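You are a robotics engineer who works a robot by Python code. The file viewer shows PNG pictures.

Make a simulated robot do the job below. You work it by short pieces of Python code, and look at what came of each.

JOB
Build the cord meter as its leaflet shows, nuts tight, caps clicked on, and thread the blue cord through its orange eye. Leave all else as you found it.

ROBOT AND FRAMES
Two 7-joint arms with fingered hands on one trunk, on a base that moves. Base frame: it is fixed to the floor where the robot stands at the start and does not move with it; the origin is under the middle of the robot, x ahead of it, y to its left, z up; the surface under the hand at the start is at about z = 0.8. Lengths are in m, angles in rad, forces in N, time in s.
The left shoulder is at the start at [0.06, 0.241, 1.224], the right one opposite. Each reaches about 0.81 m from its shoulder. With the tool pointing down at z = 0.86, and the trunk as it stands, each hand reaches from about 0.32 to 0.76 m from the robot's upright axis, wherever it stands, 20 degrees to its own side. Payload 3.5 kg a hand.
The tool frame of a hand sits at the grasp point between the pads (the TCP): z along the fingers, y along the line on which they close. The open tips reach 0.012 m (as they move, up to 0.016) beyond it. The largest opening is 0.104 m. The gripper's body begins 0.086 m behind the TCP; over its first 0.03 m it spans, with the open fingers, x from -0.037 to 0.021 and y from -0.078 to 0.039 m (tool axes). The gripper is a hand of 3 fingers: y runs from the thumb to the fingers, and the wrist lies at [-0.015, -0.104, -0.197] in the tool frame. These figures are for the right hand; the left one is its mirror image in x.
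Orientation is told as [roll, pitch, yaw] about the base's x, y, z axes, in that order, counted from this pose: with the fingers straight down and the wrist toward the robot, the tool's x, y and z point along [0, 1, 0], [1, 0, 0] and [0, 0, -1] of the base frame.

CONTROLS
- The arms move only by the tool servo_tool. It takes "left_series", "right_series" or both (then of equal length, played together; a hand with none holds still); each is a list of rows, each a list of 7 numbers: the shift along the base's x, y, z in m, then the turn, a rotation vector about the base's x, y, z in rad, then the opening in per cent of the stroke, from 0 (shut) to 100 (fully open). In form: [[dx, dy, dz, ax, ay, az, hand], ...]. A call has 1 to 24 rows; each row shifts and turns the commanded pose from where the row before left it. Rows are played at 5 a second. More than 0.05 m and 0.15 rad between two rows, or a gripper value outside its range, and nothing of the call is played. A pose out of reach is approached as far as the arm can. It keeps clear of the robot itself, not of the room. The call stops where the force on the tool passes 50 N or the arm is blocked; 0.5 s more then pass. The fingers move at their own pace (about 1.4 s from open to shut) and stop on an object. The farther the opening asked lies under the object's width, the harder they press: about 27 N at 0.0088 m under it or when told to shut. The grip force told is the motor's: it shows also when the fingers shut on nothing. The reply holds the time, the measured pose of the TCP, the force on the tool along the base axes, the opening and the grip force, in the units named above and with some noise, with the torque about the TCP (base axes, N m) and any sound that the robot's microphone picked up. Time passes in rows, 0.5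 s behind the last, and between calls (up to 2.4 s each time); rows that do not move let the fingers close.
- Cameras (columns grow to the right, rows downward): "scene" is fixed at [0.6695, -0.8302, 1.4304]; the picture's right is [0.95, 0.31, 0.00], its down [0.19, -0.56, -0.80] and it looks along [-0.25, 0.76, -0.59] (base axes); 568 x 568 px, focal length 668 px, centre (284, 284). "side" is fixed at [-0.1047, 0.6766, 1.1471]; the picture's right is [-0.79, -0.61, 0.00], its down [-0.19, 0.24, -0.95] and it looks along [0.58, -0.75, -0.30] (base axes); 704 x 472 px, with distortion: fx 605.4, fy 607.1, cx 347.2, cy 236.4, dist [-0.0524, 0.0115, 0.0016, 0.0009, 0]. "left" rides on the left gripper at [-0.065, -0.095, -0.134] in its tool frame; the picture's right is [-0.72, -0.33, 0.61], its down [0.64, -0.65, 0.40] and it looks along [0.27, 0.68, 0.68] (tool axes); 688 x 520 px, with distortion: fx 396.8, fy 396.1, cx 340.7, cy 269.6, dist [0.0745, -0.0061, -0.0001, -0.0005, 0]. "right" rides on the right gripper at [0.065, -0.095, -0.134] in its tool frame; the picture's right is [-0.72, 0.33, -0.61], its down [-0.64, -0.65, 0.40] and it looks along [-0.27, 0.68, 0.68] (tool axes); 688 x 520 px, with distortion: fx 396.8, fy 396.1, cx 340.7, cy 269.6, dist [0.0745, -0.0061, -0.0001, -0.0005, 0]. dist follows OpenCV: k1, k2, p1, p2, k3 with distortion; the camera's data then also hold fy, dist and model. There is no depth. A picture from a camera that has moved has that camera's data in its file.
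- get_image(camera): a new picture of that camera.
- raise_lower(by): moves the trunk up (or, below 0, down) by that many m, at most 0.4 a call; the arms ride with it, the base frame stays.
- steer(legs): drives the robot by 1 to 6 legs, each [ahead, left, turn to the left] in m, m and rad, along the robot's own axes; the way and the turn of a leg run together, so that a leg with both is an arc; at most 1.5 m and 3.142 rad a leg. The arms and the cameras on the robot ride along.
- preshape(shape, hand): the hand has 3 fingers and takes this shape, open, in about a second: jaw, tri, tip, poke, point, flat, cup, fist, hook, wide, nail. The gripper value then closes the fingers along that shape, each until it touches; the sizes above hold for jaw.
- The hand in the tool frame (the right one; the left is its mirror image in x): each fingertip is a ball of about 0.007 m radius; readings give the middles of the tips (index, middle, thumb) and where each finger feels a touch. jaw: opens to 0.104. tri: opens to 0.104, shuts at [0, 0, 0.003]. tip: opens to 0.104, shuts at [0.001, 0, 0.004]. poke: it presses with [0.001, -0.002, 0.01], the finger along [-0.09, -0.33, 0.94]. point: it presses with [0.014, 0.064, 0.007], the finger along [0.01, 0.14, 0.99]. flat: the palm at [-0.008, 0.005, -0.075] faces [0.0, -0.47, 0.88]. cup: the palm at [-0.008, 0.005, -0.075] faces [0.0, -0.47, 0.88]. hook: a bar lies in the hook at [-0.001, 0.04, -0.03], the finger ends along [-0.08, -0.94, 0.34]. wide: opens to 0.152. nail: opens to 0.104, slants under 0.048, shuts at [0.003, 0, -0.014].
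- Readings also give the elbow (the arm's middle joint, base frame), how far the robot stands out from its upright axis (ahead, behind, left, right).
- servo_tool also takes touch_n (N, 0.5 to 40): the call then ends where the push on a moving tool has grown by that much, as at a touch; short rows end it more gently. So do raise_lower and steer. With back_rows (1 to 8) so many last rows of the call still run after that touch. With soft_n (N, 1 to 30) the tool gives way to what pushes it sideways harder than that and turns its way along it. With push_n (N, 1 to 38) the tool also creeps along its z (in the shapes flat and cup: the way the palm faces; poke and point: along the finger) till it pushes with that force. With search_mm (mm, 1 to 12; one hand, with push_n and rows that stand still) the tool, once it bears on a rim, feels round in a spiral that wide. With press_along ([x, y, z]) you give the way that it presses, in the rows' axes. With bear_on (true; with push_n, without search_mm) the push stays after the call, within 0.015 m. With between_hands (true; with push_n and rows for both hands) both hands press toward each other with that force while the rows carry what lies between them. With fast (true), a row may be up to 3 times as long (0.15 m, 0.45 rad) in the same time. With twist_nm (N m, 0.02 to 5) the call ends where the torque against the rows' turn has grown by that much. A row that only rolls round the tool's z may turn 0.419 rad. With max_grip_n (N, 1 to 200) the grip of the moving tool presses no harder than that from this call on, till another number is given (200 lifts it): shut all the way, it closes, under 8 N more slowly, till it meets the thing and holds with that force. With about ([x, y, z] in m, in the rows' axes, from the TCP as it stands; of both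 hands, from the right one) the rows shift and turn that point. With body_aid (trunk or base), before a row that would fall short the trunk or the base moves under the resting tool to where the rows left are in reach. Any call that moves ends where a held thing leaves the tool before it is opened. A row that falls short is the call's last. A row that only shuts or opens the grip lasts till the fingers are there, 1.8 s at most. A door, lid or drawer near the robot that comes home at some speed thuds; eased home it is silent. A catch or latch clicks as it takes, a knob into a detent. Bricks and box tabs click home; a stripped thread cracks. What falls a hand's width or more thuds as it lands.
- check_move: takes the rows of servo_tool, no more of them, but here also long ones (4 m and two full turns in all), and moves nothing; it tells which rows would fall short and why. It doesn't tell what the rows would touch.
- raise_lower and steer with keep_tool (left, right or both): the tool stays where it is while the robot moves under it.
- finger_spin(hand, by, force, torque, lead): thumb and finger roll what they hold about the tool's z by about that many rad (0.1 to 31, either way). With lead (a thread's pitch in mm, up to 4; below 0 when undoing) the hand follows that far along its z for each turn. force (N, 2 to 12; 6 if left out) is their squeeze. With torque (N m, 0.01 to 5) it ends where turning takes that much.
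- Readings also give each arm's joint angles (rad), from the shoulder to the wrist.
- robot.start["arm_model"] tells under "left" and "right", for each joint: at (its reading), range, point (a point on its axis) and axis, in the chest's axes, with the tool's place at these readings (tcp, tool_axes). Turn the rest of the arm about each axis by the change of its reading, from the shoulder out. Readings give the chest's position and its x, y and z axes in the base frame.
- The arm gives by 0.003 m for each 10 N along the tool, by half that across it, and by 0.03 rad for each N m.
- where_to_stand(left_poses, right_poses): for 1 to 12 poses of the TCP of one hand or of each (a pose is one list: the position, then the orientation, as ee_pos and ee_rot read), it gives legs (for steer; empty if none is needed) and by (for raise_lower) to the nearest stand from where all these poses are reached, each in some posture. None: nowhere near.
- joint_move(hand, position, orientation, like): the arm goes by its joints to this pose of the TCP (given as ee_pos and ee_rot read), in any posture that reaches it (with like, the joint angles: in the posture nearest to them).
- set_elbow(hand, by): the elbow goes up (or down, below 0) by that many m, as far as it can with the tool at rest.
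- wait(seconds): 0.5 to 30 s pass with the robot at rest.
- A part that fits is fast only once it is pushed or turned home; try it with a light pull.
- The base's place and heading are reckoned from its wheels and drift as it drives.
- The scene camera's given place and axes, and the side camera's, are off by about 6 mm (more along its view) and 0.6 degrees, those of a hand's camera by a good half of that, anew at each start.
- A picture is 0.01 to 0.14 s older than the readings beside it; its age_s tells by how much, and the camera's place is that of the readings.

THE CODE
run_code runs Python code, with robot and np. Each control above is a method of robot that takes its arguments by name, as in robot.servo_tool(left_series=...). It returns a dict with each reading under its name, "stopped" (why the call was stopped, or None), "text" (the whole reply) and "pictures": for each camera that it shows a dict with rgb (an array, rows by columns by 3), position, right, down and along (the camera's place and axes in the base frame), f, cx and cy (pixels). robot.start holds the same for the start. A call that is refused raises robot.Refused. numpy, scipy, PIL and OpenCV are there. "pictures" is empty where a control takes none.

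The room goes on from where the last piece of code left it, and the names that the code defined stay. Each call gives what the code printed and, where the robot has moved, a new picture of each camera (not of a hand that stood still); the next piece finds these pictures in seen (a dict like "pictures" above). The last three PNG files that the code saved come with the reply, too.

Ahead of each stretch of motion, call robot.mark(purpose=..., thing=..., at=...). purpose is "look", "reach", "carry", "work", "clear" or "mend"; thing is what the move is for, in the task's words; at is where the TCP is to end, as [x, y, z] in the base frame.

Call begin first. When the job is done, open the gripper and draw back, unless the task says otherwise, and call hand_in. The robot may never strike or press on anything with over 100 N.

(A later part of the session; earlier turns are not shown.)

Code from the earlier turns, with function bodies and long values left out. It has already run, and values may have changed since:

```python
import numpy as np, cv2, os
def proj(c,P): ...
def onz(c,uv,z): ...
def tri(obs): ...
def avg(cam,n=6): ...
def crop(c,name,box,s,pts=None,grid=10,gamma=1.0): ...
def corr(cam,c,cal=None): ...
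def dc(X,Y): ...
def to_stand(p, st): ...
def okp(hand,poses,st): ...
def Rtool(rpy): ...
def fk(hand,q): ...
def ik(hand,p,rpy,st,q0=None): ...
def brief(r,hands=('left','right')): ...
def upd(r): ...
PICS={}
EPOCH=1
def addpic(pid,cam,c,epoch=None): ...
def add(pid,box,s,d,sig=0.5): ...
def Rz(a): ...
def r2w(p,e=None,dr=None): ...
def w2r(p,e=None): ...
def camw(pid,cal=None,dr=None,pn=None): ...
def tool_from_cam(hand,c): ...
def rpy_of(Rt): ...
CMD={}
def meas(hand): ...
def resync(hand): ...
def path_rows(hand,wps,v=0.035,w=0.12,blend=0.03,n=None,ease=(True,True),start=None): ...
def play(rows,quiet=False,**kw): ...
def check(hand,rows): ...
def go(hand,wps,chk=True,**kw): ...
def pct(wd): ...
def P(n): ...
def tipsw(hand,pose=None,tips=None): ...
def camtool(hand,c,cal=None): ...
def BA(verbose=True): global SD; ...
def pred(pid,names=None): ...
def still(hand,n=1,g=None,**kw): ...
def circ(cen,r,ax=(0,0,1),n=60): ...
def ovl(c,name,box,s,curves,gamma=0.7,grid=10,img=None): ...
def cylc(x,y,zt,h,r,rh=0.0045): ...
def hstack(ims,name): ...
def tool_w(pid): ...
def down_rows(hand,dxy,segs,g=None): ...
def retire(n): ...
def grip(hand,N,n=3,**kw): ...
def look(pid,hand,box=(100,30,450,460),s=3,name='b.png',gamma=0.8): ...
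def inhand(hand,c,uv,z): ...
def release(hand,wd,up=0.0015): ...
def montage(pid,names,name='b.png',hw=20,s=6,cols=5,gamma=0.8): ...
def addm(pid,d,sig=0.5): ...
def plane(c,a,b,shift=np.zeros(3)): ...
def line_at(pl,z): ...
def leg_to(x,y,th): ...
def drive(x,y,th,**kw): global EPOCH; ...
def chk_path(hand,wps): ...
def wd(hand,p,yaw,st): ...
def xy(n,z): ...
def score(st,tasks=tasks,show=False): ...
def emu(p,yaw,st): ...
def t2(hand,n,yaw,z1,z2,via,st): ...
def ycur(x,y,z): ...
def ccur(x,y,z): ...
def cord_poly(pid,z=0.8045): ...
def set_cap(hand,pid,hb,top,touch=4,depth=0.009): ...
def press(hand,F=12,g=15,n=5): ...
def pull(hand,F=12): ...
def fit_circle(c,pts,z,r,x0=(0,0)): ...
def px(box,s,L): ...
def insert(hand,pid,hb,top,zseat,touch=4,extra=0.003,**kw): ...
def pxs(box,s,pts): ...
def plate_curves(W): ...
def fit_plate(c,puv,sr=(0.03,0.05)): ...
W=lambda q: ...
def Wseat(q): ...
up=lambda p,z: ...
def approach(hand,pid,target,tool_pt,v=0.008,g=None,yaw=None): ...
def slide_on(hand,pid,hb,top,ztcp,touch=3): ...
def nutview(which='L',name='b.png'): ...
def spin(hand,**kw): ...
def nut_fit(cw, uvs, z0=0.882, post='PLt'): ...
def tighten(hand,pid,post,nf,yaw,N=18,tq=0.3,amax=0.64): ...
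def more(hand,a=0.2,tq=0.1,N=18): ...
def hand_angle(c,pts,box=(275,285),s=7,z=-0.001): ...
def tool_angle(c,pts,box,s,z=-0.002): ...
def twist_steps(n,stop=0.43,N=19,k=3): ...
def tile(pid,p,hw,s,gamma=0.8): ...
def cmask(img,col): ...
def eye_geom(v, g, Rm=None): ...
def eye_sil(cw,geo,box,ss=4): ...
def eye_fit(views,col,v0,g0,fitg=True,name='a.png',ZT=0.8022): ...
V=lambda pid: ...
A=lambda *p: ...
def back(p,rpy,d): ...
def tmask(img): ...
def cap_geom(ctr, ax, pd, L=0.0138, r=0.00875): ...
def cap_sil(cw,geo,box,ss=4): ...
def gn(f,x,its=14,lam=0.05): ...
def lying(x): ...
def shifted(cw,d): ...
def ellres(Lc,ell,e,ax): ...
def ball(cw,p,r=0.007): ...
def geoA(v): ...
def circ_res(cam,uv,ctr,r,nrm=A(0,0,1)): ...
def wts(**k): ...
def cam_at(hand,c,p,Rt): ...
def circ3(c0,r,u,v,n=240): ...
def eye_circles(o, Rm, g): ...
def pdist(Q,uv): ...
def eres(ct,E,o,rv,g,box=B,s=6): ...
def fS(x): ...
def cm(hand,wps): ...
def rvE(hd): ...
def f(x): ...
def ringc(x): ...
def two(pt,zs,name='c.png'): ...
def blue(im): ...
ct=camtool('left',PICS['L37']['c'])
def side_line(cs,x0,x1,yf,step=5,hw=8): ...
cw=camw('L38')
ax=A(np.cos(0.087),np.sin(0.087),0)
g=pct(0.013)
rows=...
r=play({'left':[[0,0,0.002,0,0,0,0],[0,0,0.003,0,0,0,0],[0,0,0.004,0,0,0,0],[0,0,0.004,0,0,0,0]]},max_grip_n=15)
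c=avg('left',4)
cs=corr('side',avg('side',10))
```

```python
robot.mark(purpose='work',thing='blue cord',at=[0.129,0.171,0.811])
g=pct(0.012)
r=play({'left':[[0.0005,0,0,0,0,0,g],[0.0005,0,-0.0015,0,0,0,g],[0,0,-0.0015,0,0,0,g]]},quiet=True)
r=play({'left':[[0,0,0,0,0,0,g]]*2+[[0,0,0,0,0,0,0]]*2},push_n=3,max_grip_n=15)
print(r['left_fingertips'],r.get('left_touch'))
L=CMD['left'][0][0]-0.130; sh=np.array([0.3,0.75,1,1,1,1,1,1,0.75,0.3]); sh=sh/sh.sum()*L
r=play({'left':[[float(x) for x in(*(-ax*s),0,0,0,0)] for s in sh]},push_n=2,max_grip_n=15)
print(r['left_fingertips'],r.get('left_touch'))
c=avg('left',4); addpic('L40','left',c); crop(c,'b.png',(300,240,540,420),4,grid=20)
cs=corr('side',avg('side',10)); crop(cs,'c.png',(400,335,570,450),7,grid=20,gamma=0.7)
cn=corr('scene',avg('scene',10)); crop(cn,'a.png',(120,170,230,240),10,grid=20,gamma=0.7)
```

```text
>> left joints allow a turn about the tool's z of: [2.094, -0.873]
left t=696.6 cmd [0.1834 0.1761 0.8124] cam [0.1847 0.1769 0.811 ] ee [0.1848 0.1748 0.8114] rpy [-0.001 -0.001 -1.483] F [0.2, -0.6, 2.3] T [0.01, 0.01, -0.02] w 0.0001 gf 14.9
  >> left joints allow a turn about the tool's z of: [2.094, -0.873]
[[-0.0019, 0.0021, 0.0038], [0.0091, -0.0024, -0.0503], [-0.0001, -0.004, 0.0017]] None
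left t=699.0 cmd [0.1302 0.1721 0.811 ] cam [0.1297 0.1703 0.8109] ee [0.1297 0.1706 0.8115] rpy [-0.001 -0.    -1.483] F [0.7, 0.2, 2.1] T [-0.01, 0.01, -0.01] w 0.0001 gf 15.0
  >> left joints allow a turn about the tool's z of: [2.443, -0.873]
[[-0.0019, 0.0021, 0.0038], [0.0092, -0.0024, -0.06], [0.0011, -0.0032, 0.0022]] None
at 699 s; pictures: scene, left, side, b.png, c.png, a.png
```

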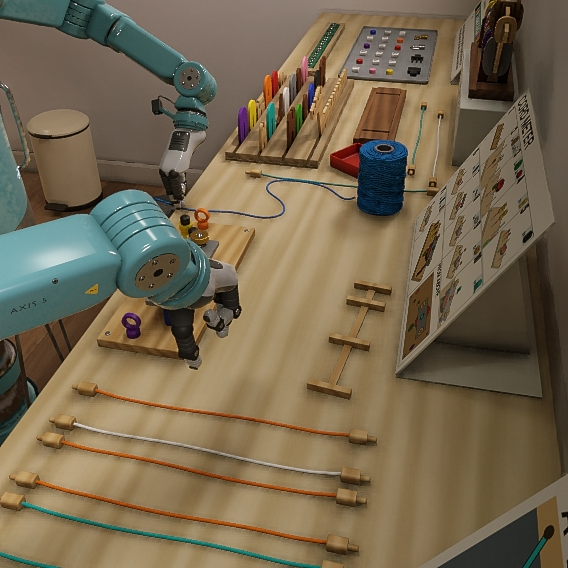

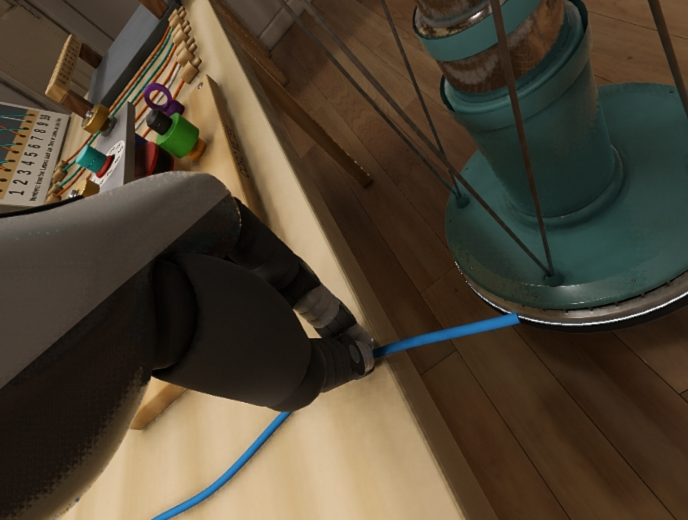

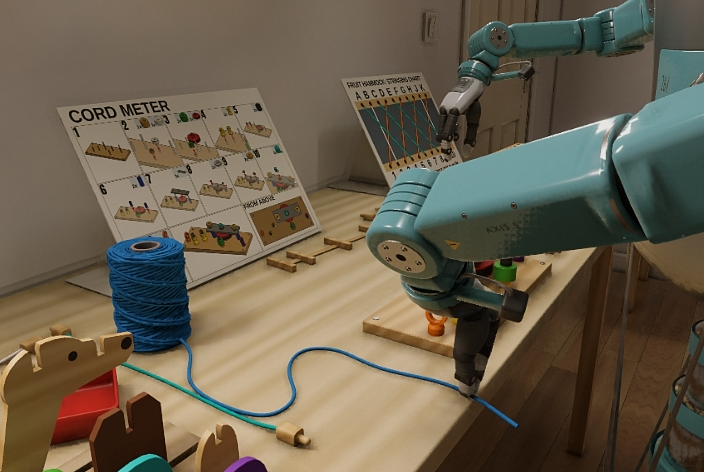

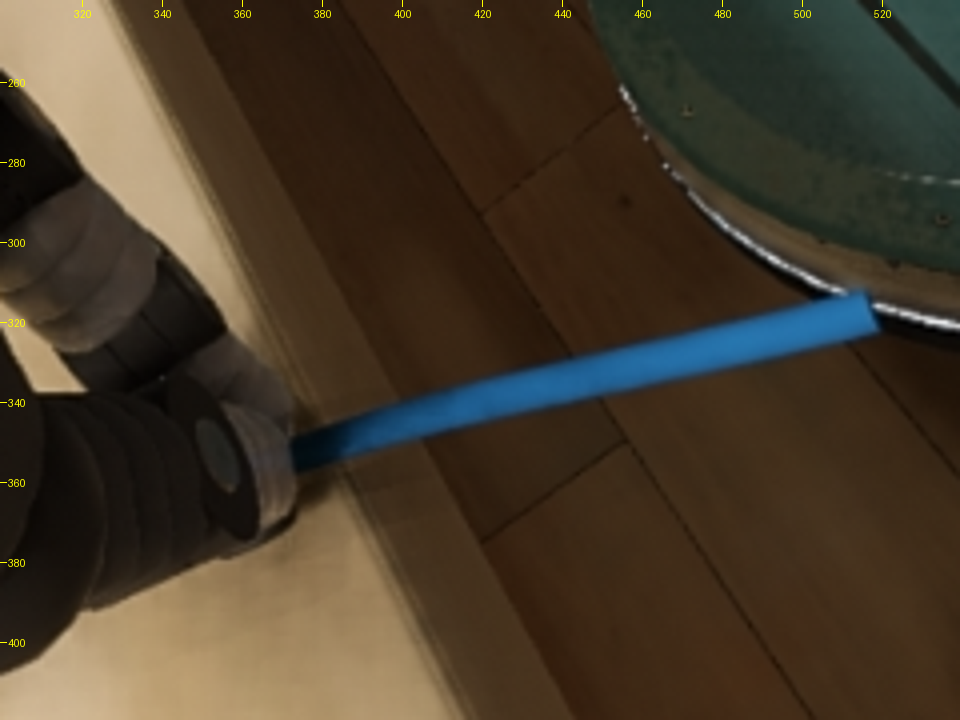

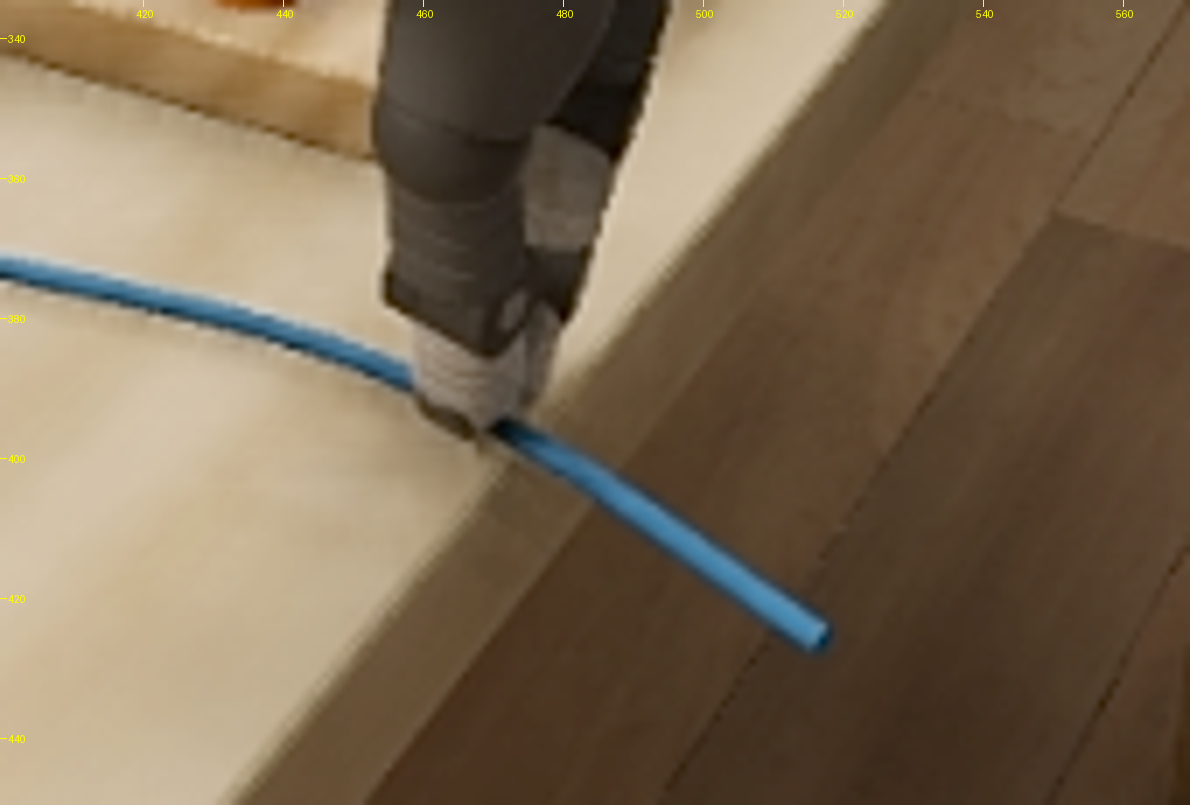

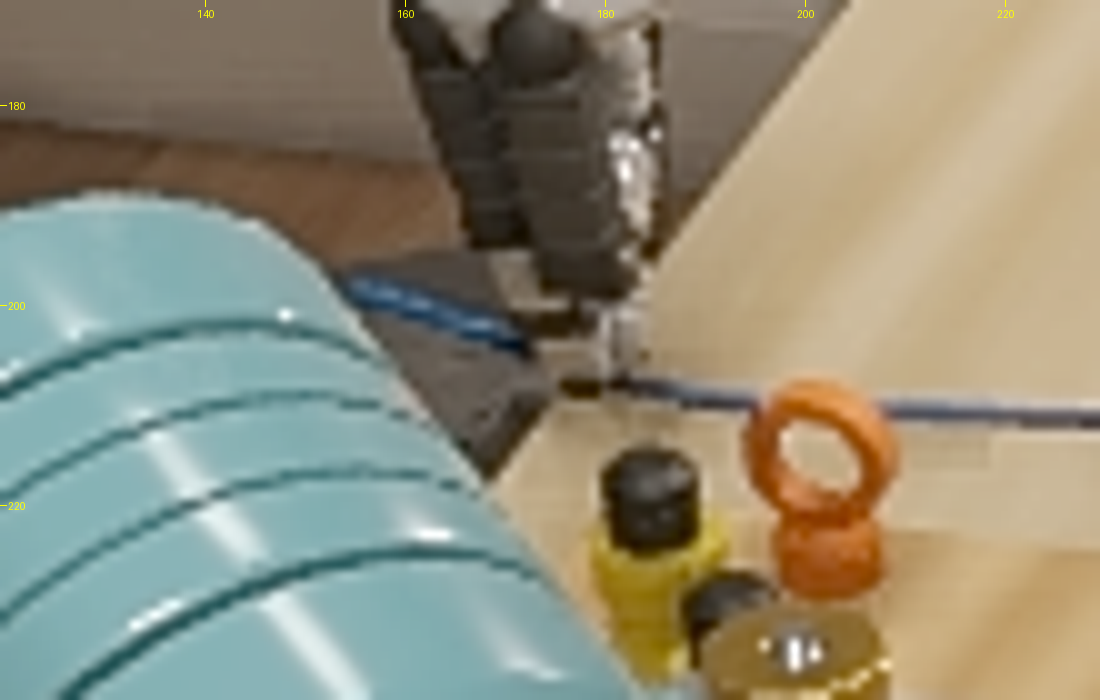

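```python
robot.mark(purpose='reach',thing='blue cord',at=[0.110,0.169,0.806])
g=pct(0.018)
r=play({'left':[[0,0,0.002,0,0,0,g],[0,0,0.003,0,0,0,g],[-0.004,-0.0003,0.002,0,0,0,g],[-0.009,-0.0007,0,0,0,0,g],[-0.007,-0.0005,0,0,0,0,g]]})
print(r['left_fingertips'],r.get('left_touch'))
c=look('L41','left',(0,0,688,520),2,'a.png'); crop(c,'b.png',(300,240,540,420),4,grid=20)
addpic('S41','side',avg('side',10)); cs=corr('side',PICS['S41']['c']); crop(cs,'c.png',(400,335,570,450),7,grid=20,gamma=0.7)
```

```text
left t=700.4 cmd [0.1097 0.1688 0.8179] cam [0.1088 0.1696 0.8174] ee [0.1085 0.1688 0.8187] rpy [-0.     0.002 -1.484] F [0.8, -0.4, -0.7] T [0.0, 0.02, 0.02] w 0.0184 gf 0.0
  >> left joints allow a turn about the tool's z of: [2.793, -0.873]
[[-0.0008, 0.0157, 0.0034], [0.0091, -0.0038, -0.0473], [-0.0004, -0.0175, 0.0032]] None
{'SOb': [390, 678], 'SOt': [369, 671], 'Y1b': [407, 556], 'Y2b': [351, 539], 'bFL': [216, 893], 'cordend': [611, 812], 'scFL': [235, 836], 'Gb': [383, 343], 'Gt': [300, 289], 'PLb': [305, 513], 'PLt': [127, 434], 'PRb': [301, 350], 'PRt': [164, 269], 'SPb': [345, 262], 'SPt': [332, 254], 'Wb': [304, 430], 'Wt': [207, 380], 'Y1t': [299, 508], 'Y2t': [249, 494], 'bFR': [253, 357], 'scFR': [262, 355], 'bNL': [512, 634], 'scNL': [472, 617], 'scNR': [385, 208], 'bNR': [392, 185], 'hub': [172, 363], 'Gc': [284, 278]}
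at 700 s; pictures: scene, left, side, a.png, b.png, c.png
```

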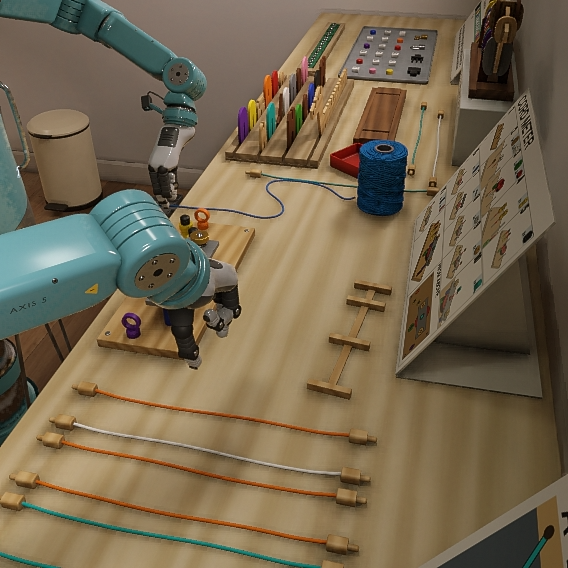

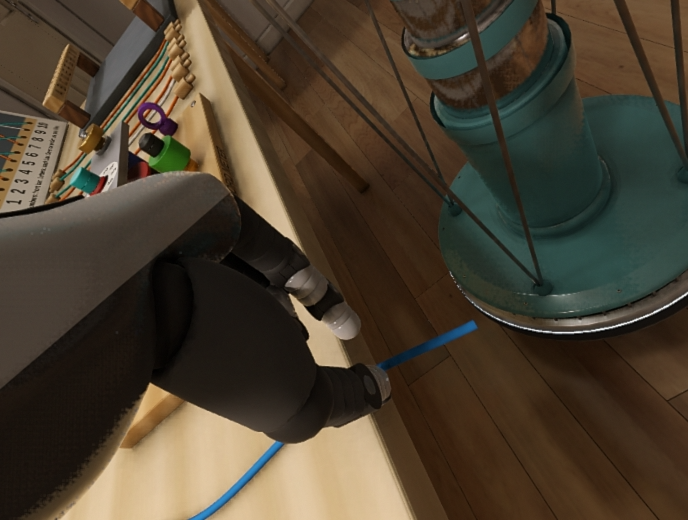

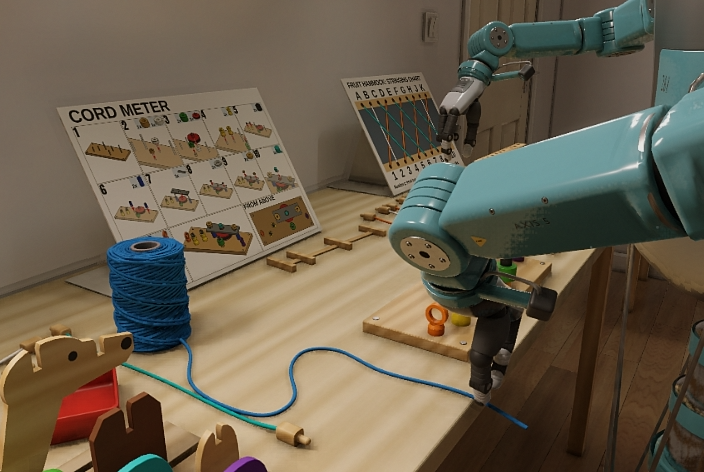

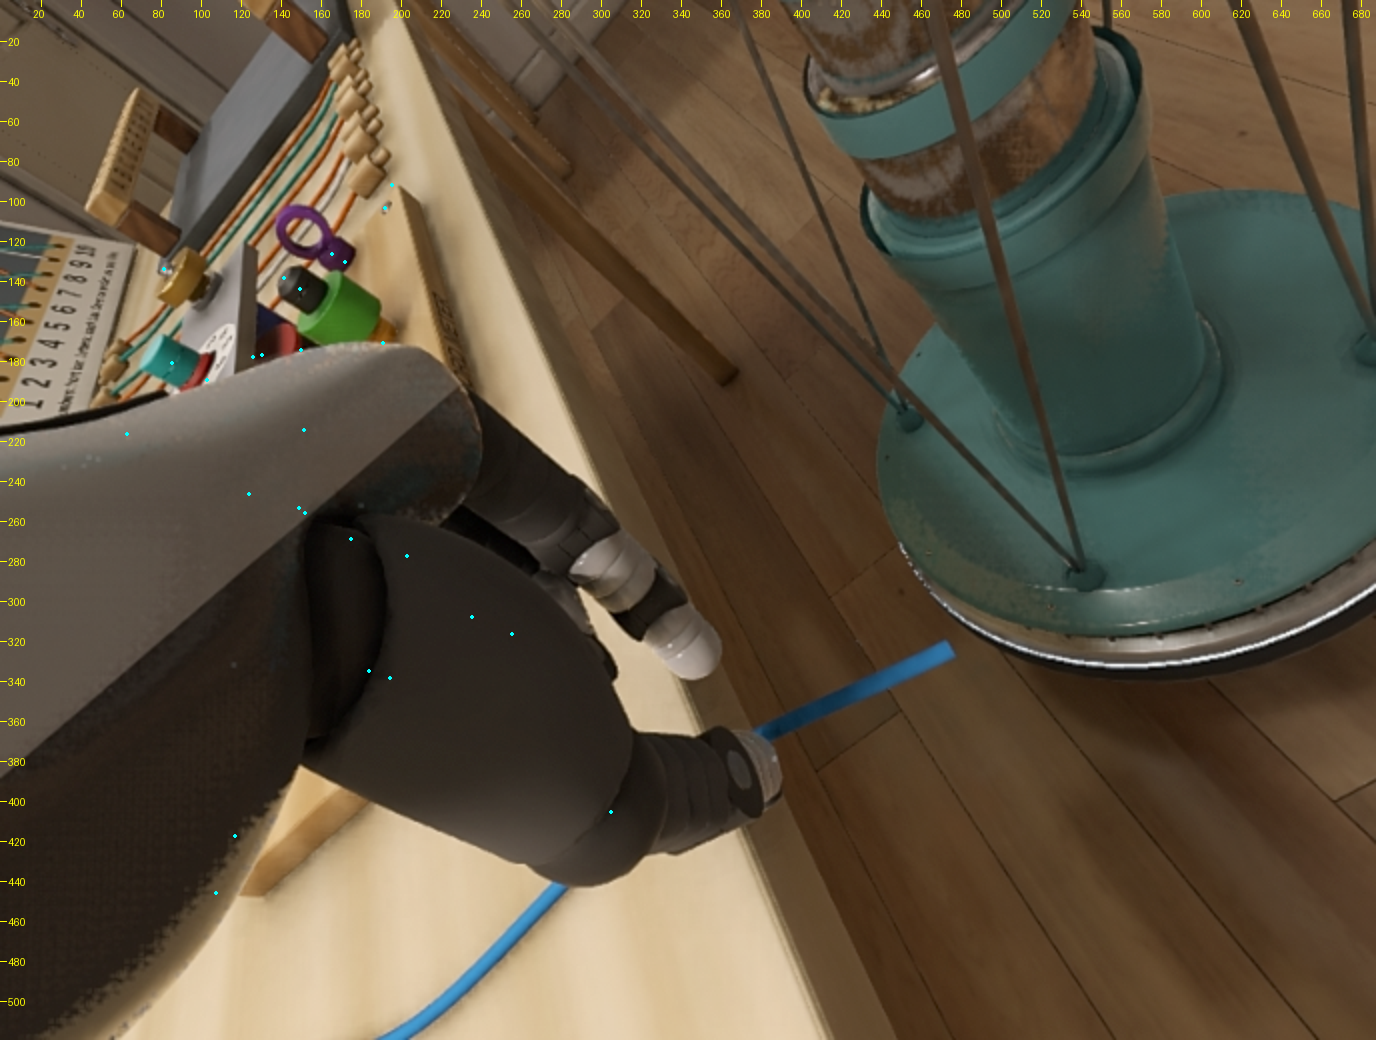

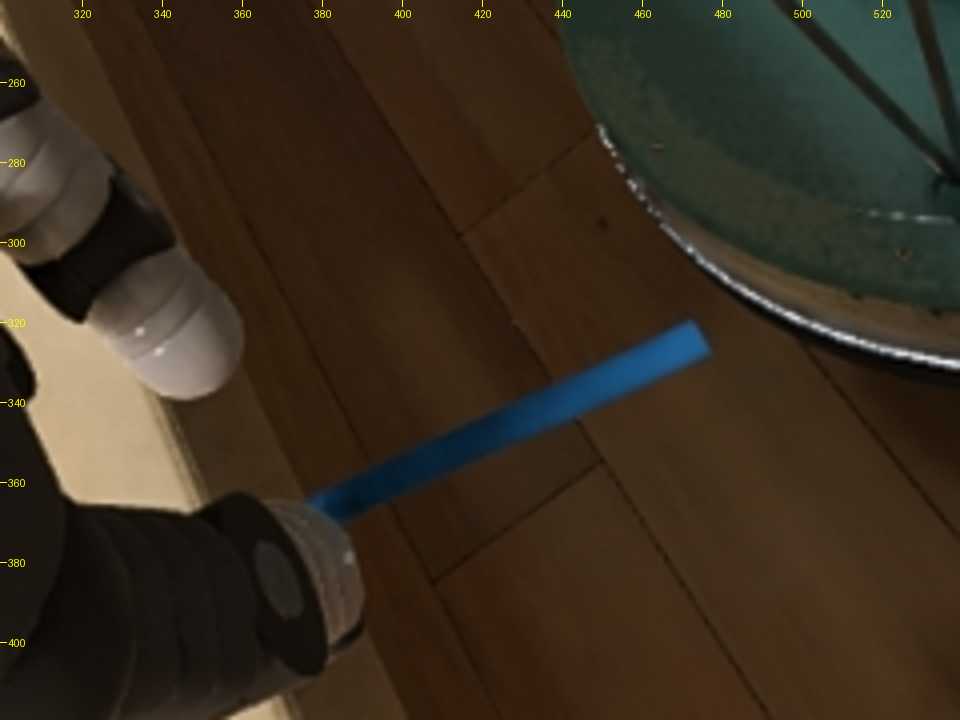

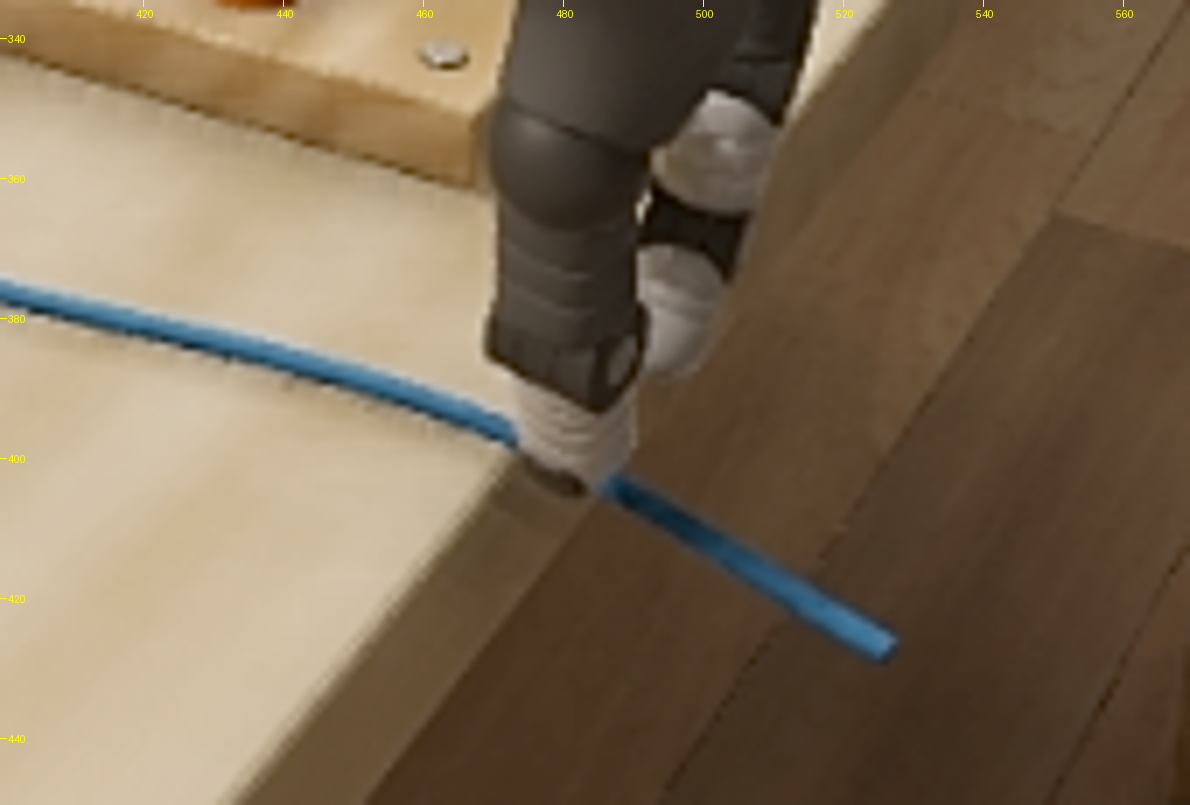

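```python
addpic('C41','scene',avg('scene',12)); cn=corr('scene',PICS['C41']['c']); crop(cn,'a.png',(120,170,230,240),10,grid=20,gamma=0.7)
add('L41',(0,0),2,dict(scNR=(387,206),PRt=(165,268),Gc=(286,277)),sig=0.8); BA(False); pw,Rw=tool_w('L41'); cw=camw('L41'); print(pw)
ft=np.array(r['left_fingertips'])[[0,2]]; print('balls in side',(proj(cs,pw+ft@Rw.T)-A(400,335)+.5)*7)
uL=pxs((300,240),4,[(702,337),(600,384),(500,428),(400,474),(325,506)]); uS=pxs((400,335),7,[(889,648),(800,597),(700,540),(615,488),(505,432),(400,392),(300,363)])
print(tri([(cw,uL[0]),(cs,uS[0])]))
for z in(0.8043,0.802,0.799): print(z,np.round(onz(cw,uL,z)[:,:2],4).tolist(),np.round(onz(cs,uS,z)[:,:2],4).tolist())
```

```text
[0.109  0.1678 0.8176]
balls in side [[664.1703 339.2197]
 [579.6211 442.7896]]
(array([0.0632, 0.1751, 0.7936]), [array([ 0., -0.]), array([-0., -0.])])
0.8043 [[0.0615, 0.1804], [0.0726, 0.179], [0.0841, 0.1772], [0.0964, 0.1755], [0.106, 0.1739]] [[0.0581, 0.1902], [0.0724, 0.1865], [0.0891, 0.1823], [0.1043, 0.1778], [0.1234, 0.1743], [0.1407, 0.1742], [0.1565, 0.1763]]
0.802 [[0.0619, 0.1793], [0.0731, 0.1778], [0.0848, 0.176], [0.0973, 0.1743], [0.1071, 0.1727]] [[0.0592, 0.187], [0.0736, 0.1833], [0.0905, 0.179], [0.1057, 0.1744], [0.125, 0.171], [0.1424, 0.1708], [0.1582, 0.1729]]
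0.799 [[0.0624, 0.1778], [0.0739, 0.1763], [0.0857, 0.1745], [0.0985, 0.1727], [0.1085, 0.1711]] [[0.0606, 0.1827], [0.0752, 0.179], [0.0921, 0.1747], [0.1075, 0.1701], [0.127, 0.1666], [0.1445, 0.1664], [0.1605, 0.1686]]
at 700 s; pictures: a.png
```

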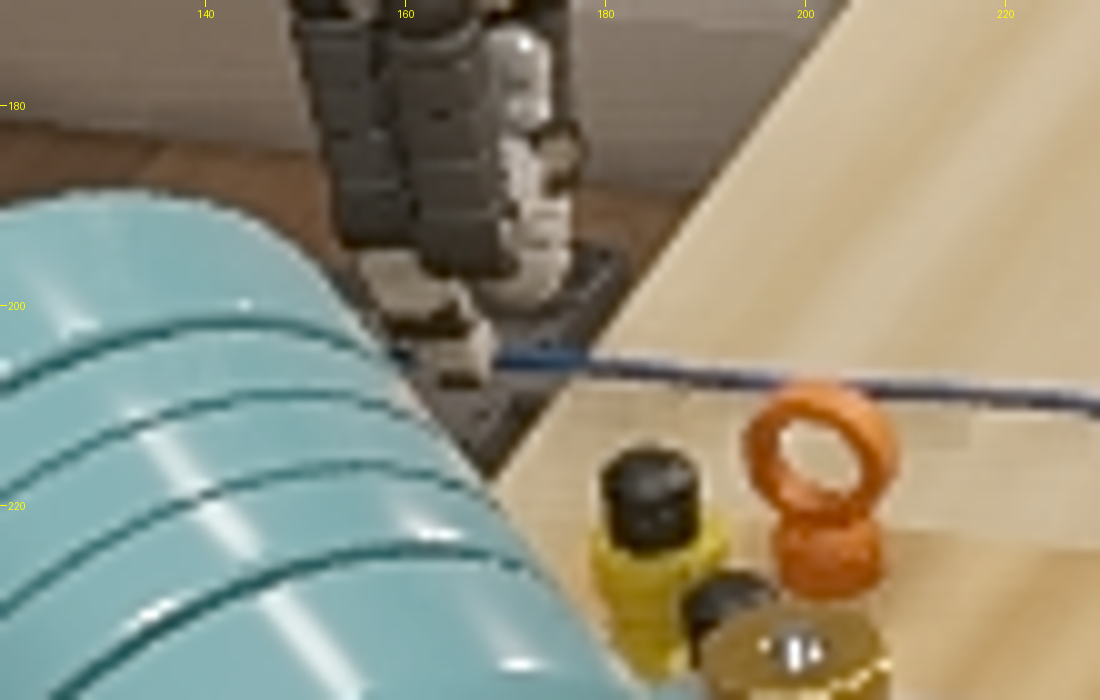

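```python
p=CMD['left'][0]
r=go('left',[(p+[-0.0005,0.004,-0.006],[0,0,-1.58],pct(0.013)),(p+[-0.0005,0.004,-0.015],None,None)],v=0.0045,blend=0.003,touch_n=2.5)
print(r['left_fingertips'],r.get('left_touch'))
c=look('L42','left',(300,260,500,400),5,'b.png',gamma=0.7)
addpic('S42','side',avg('side',12)); cs=corr('side',PICS['S42']['c']); crop(cs,'c.png',(450,375,540,440),12,grid=20,gamma=0.7)
addpic('C42','scene',avg('scene',12)); cn=corr('scene',PICS['C42']['c']); crop(cn,'a.png',(145,185,200,225),18,grid=10,gamma=0.7)
```

```text
left t=701.8 cmd [0.1092 0.1728 0.8029] cam [0.1096 0.1731 0.8016] ee [0.1092 0.1744 0.8032] rpy [-0.    -0.001 -1.578] F [-0.3, 0.6, -0.1] T [0.01, 0.01, 0.0] w 0.0111 gf 0.1
  >> left joints allow a turn about the tool's z of: [2.618, -0.873]
[[0.0003, 0.0128, 0.0039], [0.0082, -0.0037, -0.0471], [0.0002, -0.014, 0.0035]] None
{}
at 702 s; pictures: scene, left, side, b.png, c.png, a.png
```

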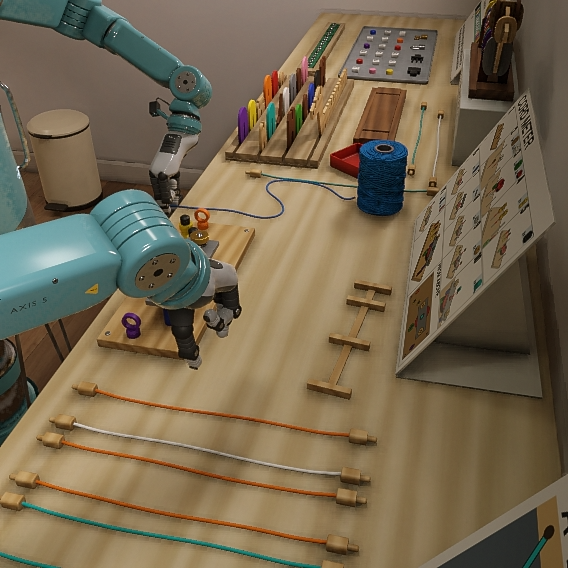

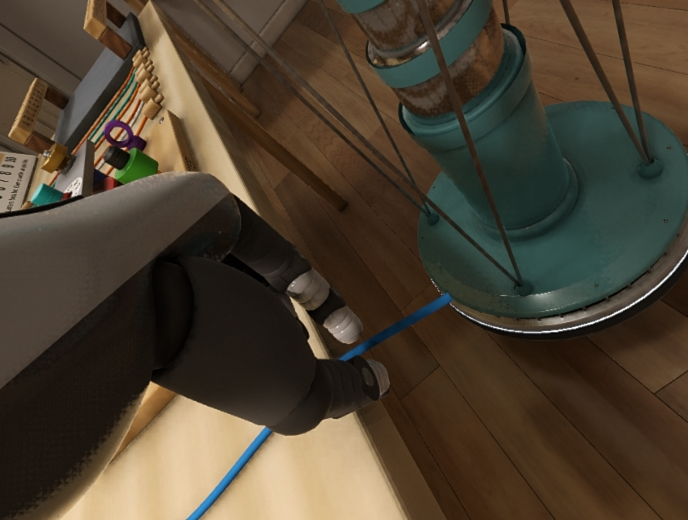

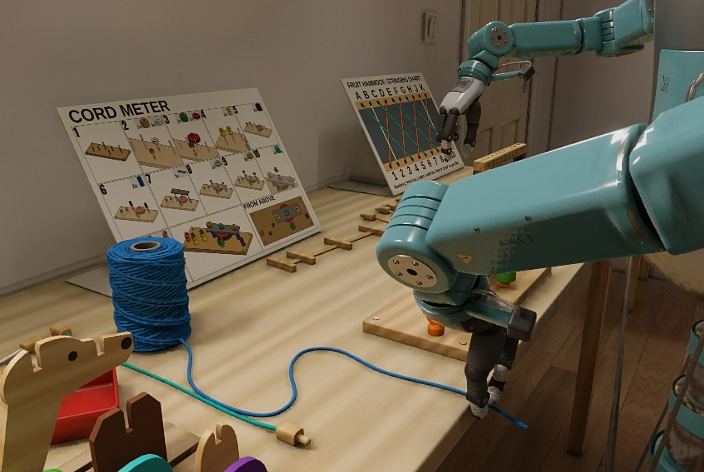

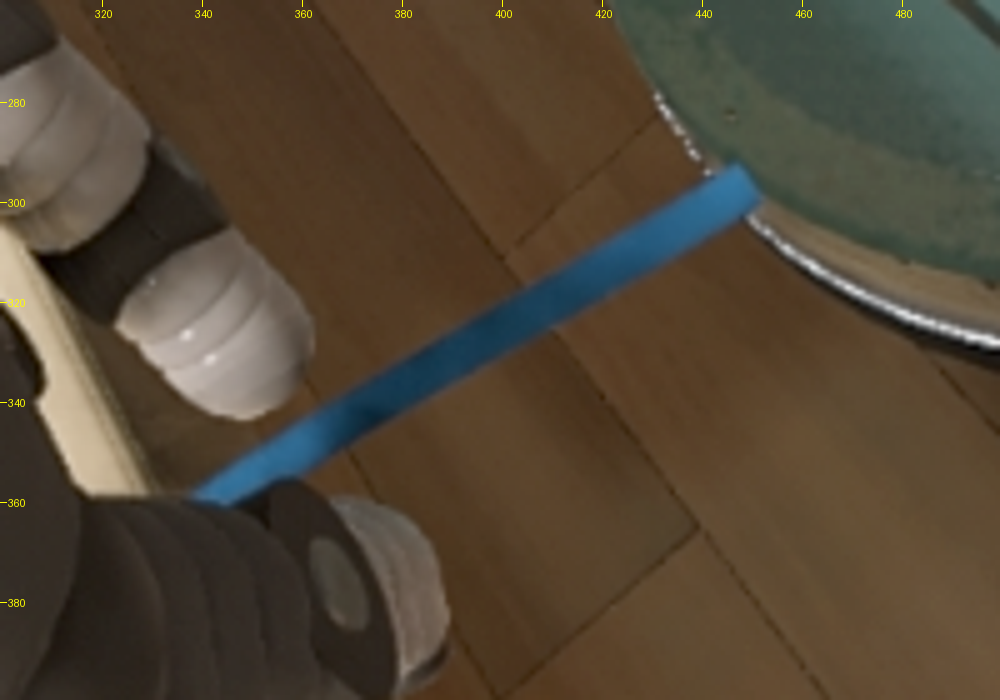

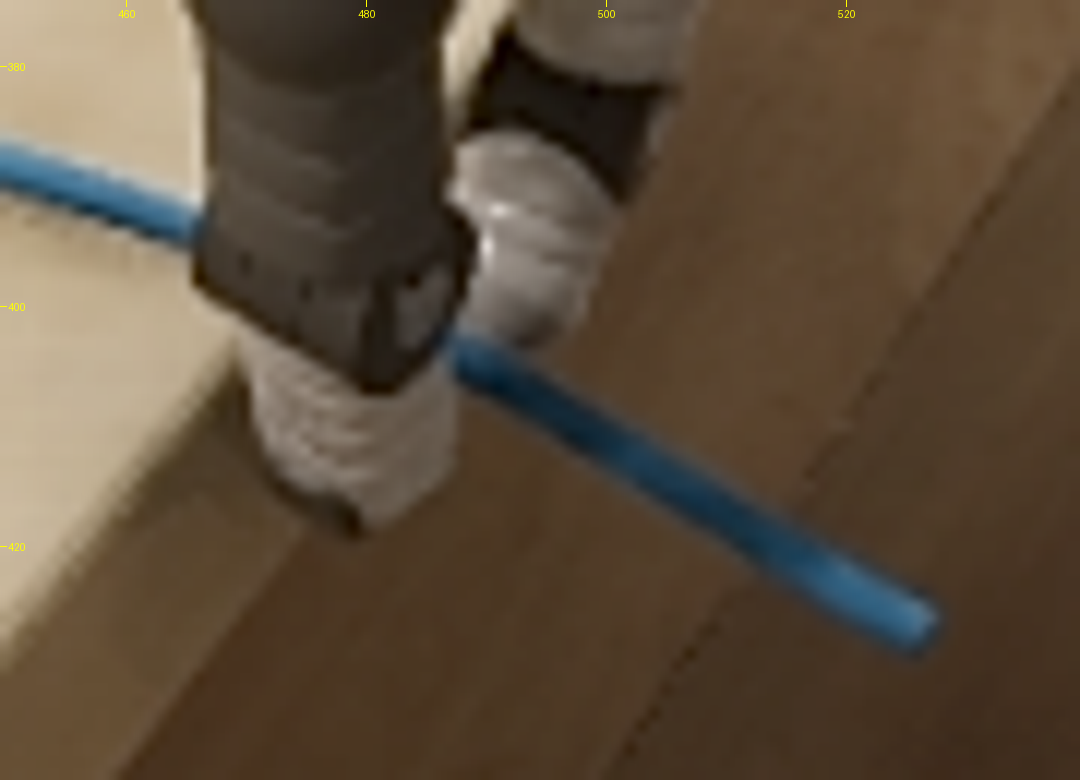

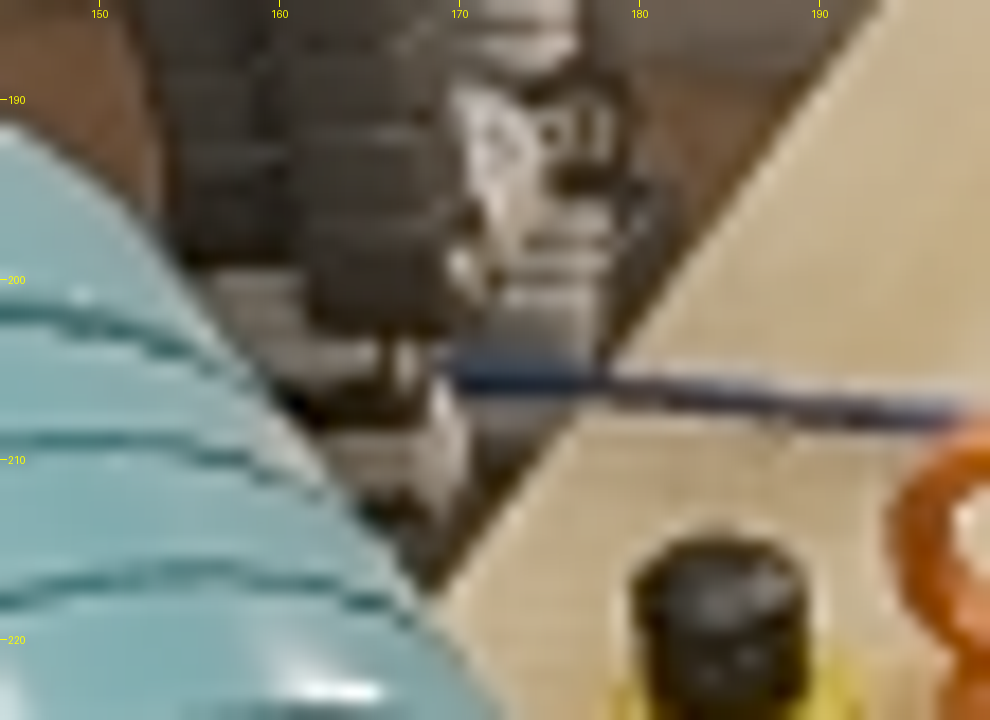

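```python
uL=pxs((300,260),5,[(750,186),(540,308),(380,400),(290,450),(215,494)])
for z in(-0.001,0.001,0.003,0.005): 
    q=onz(ct,uL,z); print(z,'cord y at x=0: %.4f'%np.interp(0,q[:,0],q[:,1]))
ft=np.array(r['left_fingertips'])[[0,2]]
pw=r2w((meas('left')[0]+np.array(r['left_ee_pos']))/2,EPOCH); Rw=CMD['left'][1]; print(pw)
th=np.linspace(0,2*np.pi,16,endpoint=False)
def ballpts(cam,cen,R=0.007):
    return proj(cam,cen+R*(np.cos(th)[:,None]*np.array(cam['right'])+np.sin(th)[:,None]*np.array(cam['down'])))
bw=pw+ft@Rw.T; mid=bw.mean(0)
line=[mid+[s,0,0.15*s] for s in np.arange(-0.02,0.021,0.005)]
crop(cs,'c.png',(450,375,540,440),12,grid=20,gamma=0.7,pts=np.r_[ballpts(cs,bw[0]),ballpts(cs,bw[1]),proj(cs,line)])
crop(cn,'a.png',(145,185,200,225),18,grid=10,gamma=0.7,pts=np.r_[ballpts(cn,bw[0]),ballpts(cn,bw[1]),proj(cn,line)])
for cam in(cs,cn): print((proj(cam,mid+np.eye(3)*0.001)-proj(cam,[mid])).round(2).tolist())
print('cord at the edge, scene',onz(cn,pxs((145,185),18,[(620,387),(700,395),(800,405),(900,414)]),0.8043)[:,:2].round(4).tolist())
```

```text
-0.001 cord y at x=0: -0.0015
0.001 cord y at x=0: -0.0003
0.003 cord y at x=0: 0.0009
0.005 cord y at x=0: 0.0021
[0.1089 0.1718 0.8024]
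[[-0.9, -0.34], [-0.44, 0.44], [0.07, -0.85]]
[[0.47, 0.08], [0.23, -0.24], [-0.06, -0.45]]
cord at the edge, scene [[0.128, 0.1719], [0.137, 0.1728], [0.1482, 0.174], [0.1593, 0.1754]]
at 702 s; pictures: c.png, a.png
```

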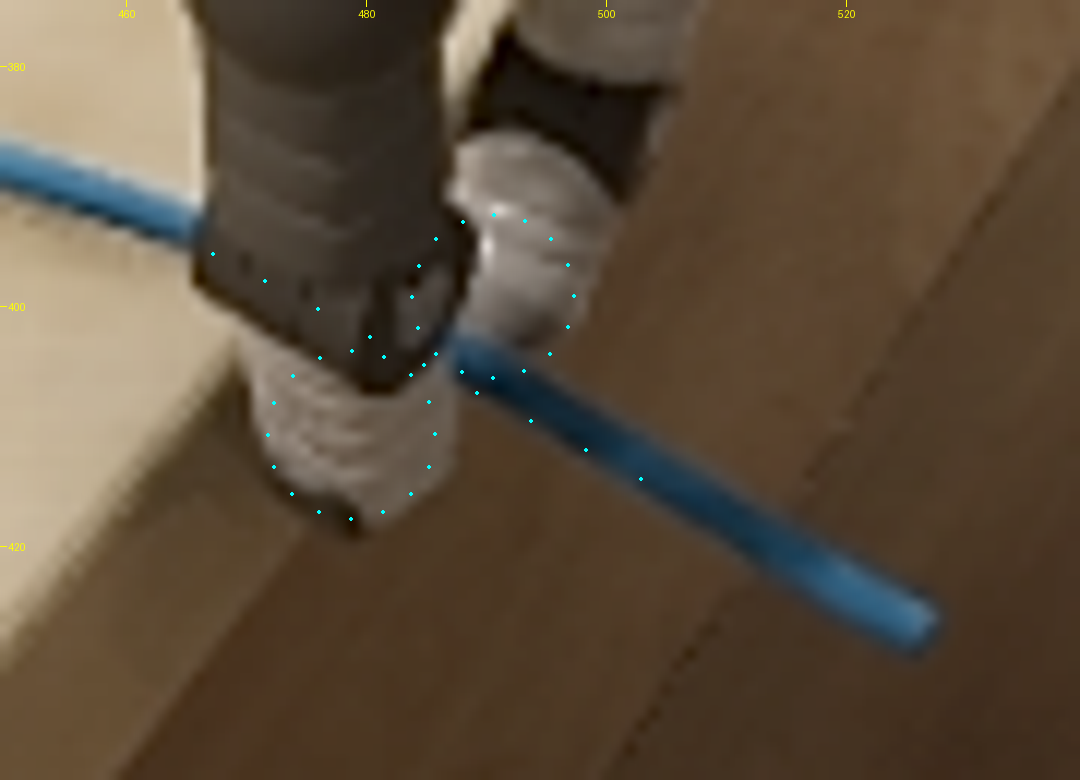

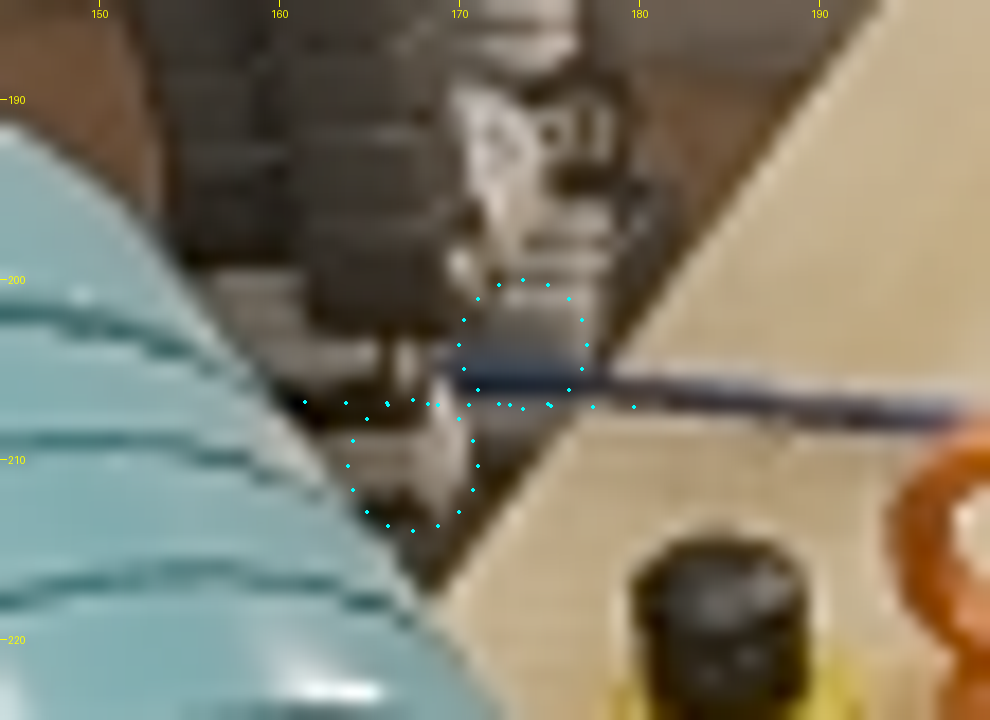

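```python
gC=pct(0.0015)
r=play({'left':[[0,0.0005,0.002,0,0,0,pct(0.013)],[0,0,0,0,0,0,pct(0.013)],[0,0,0,0,0,0,gC],[0,0,0,0,0,0,gC],[0,0,0,0,0,0,gC]]},max_grip_n=6)
print(r['left_fingertips'],r.get('left_touch'))
c=look('L43','left',(300,260,500,400),5,'b.png',gamma=0.7)
addpic('S43','side',avg('side',12)); cs=corr('side',PICS['S43']['c']); crop(cs,'c.png',(450,375,540,440),12,grid=20,gamma=0.7)
```

```text
left t=703.6 cmd [0.1092 0.1733 0.8049] cam [0.108  0.174  0.8053] ee [0.1093 0.1744 0.8054] rpy [-0.001 -0.001 -1.578] F [0.4, 0.2, -0.2] T [-0.01, -0.04, -0.03] w 0.0001 gf 6.3
  >> left joints allow a turn about the tool's z of: [2.618, -0.873]
[[-0.0013, 0.0053, 0.0041], [0.0078, -0.0044, -0.05], [-0.001, -0.0092, 0.0047]] None
{}
at 704 s; pictures: scene, left, side, b.png, c.png
```

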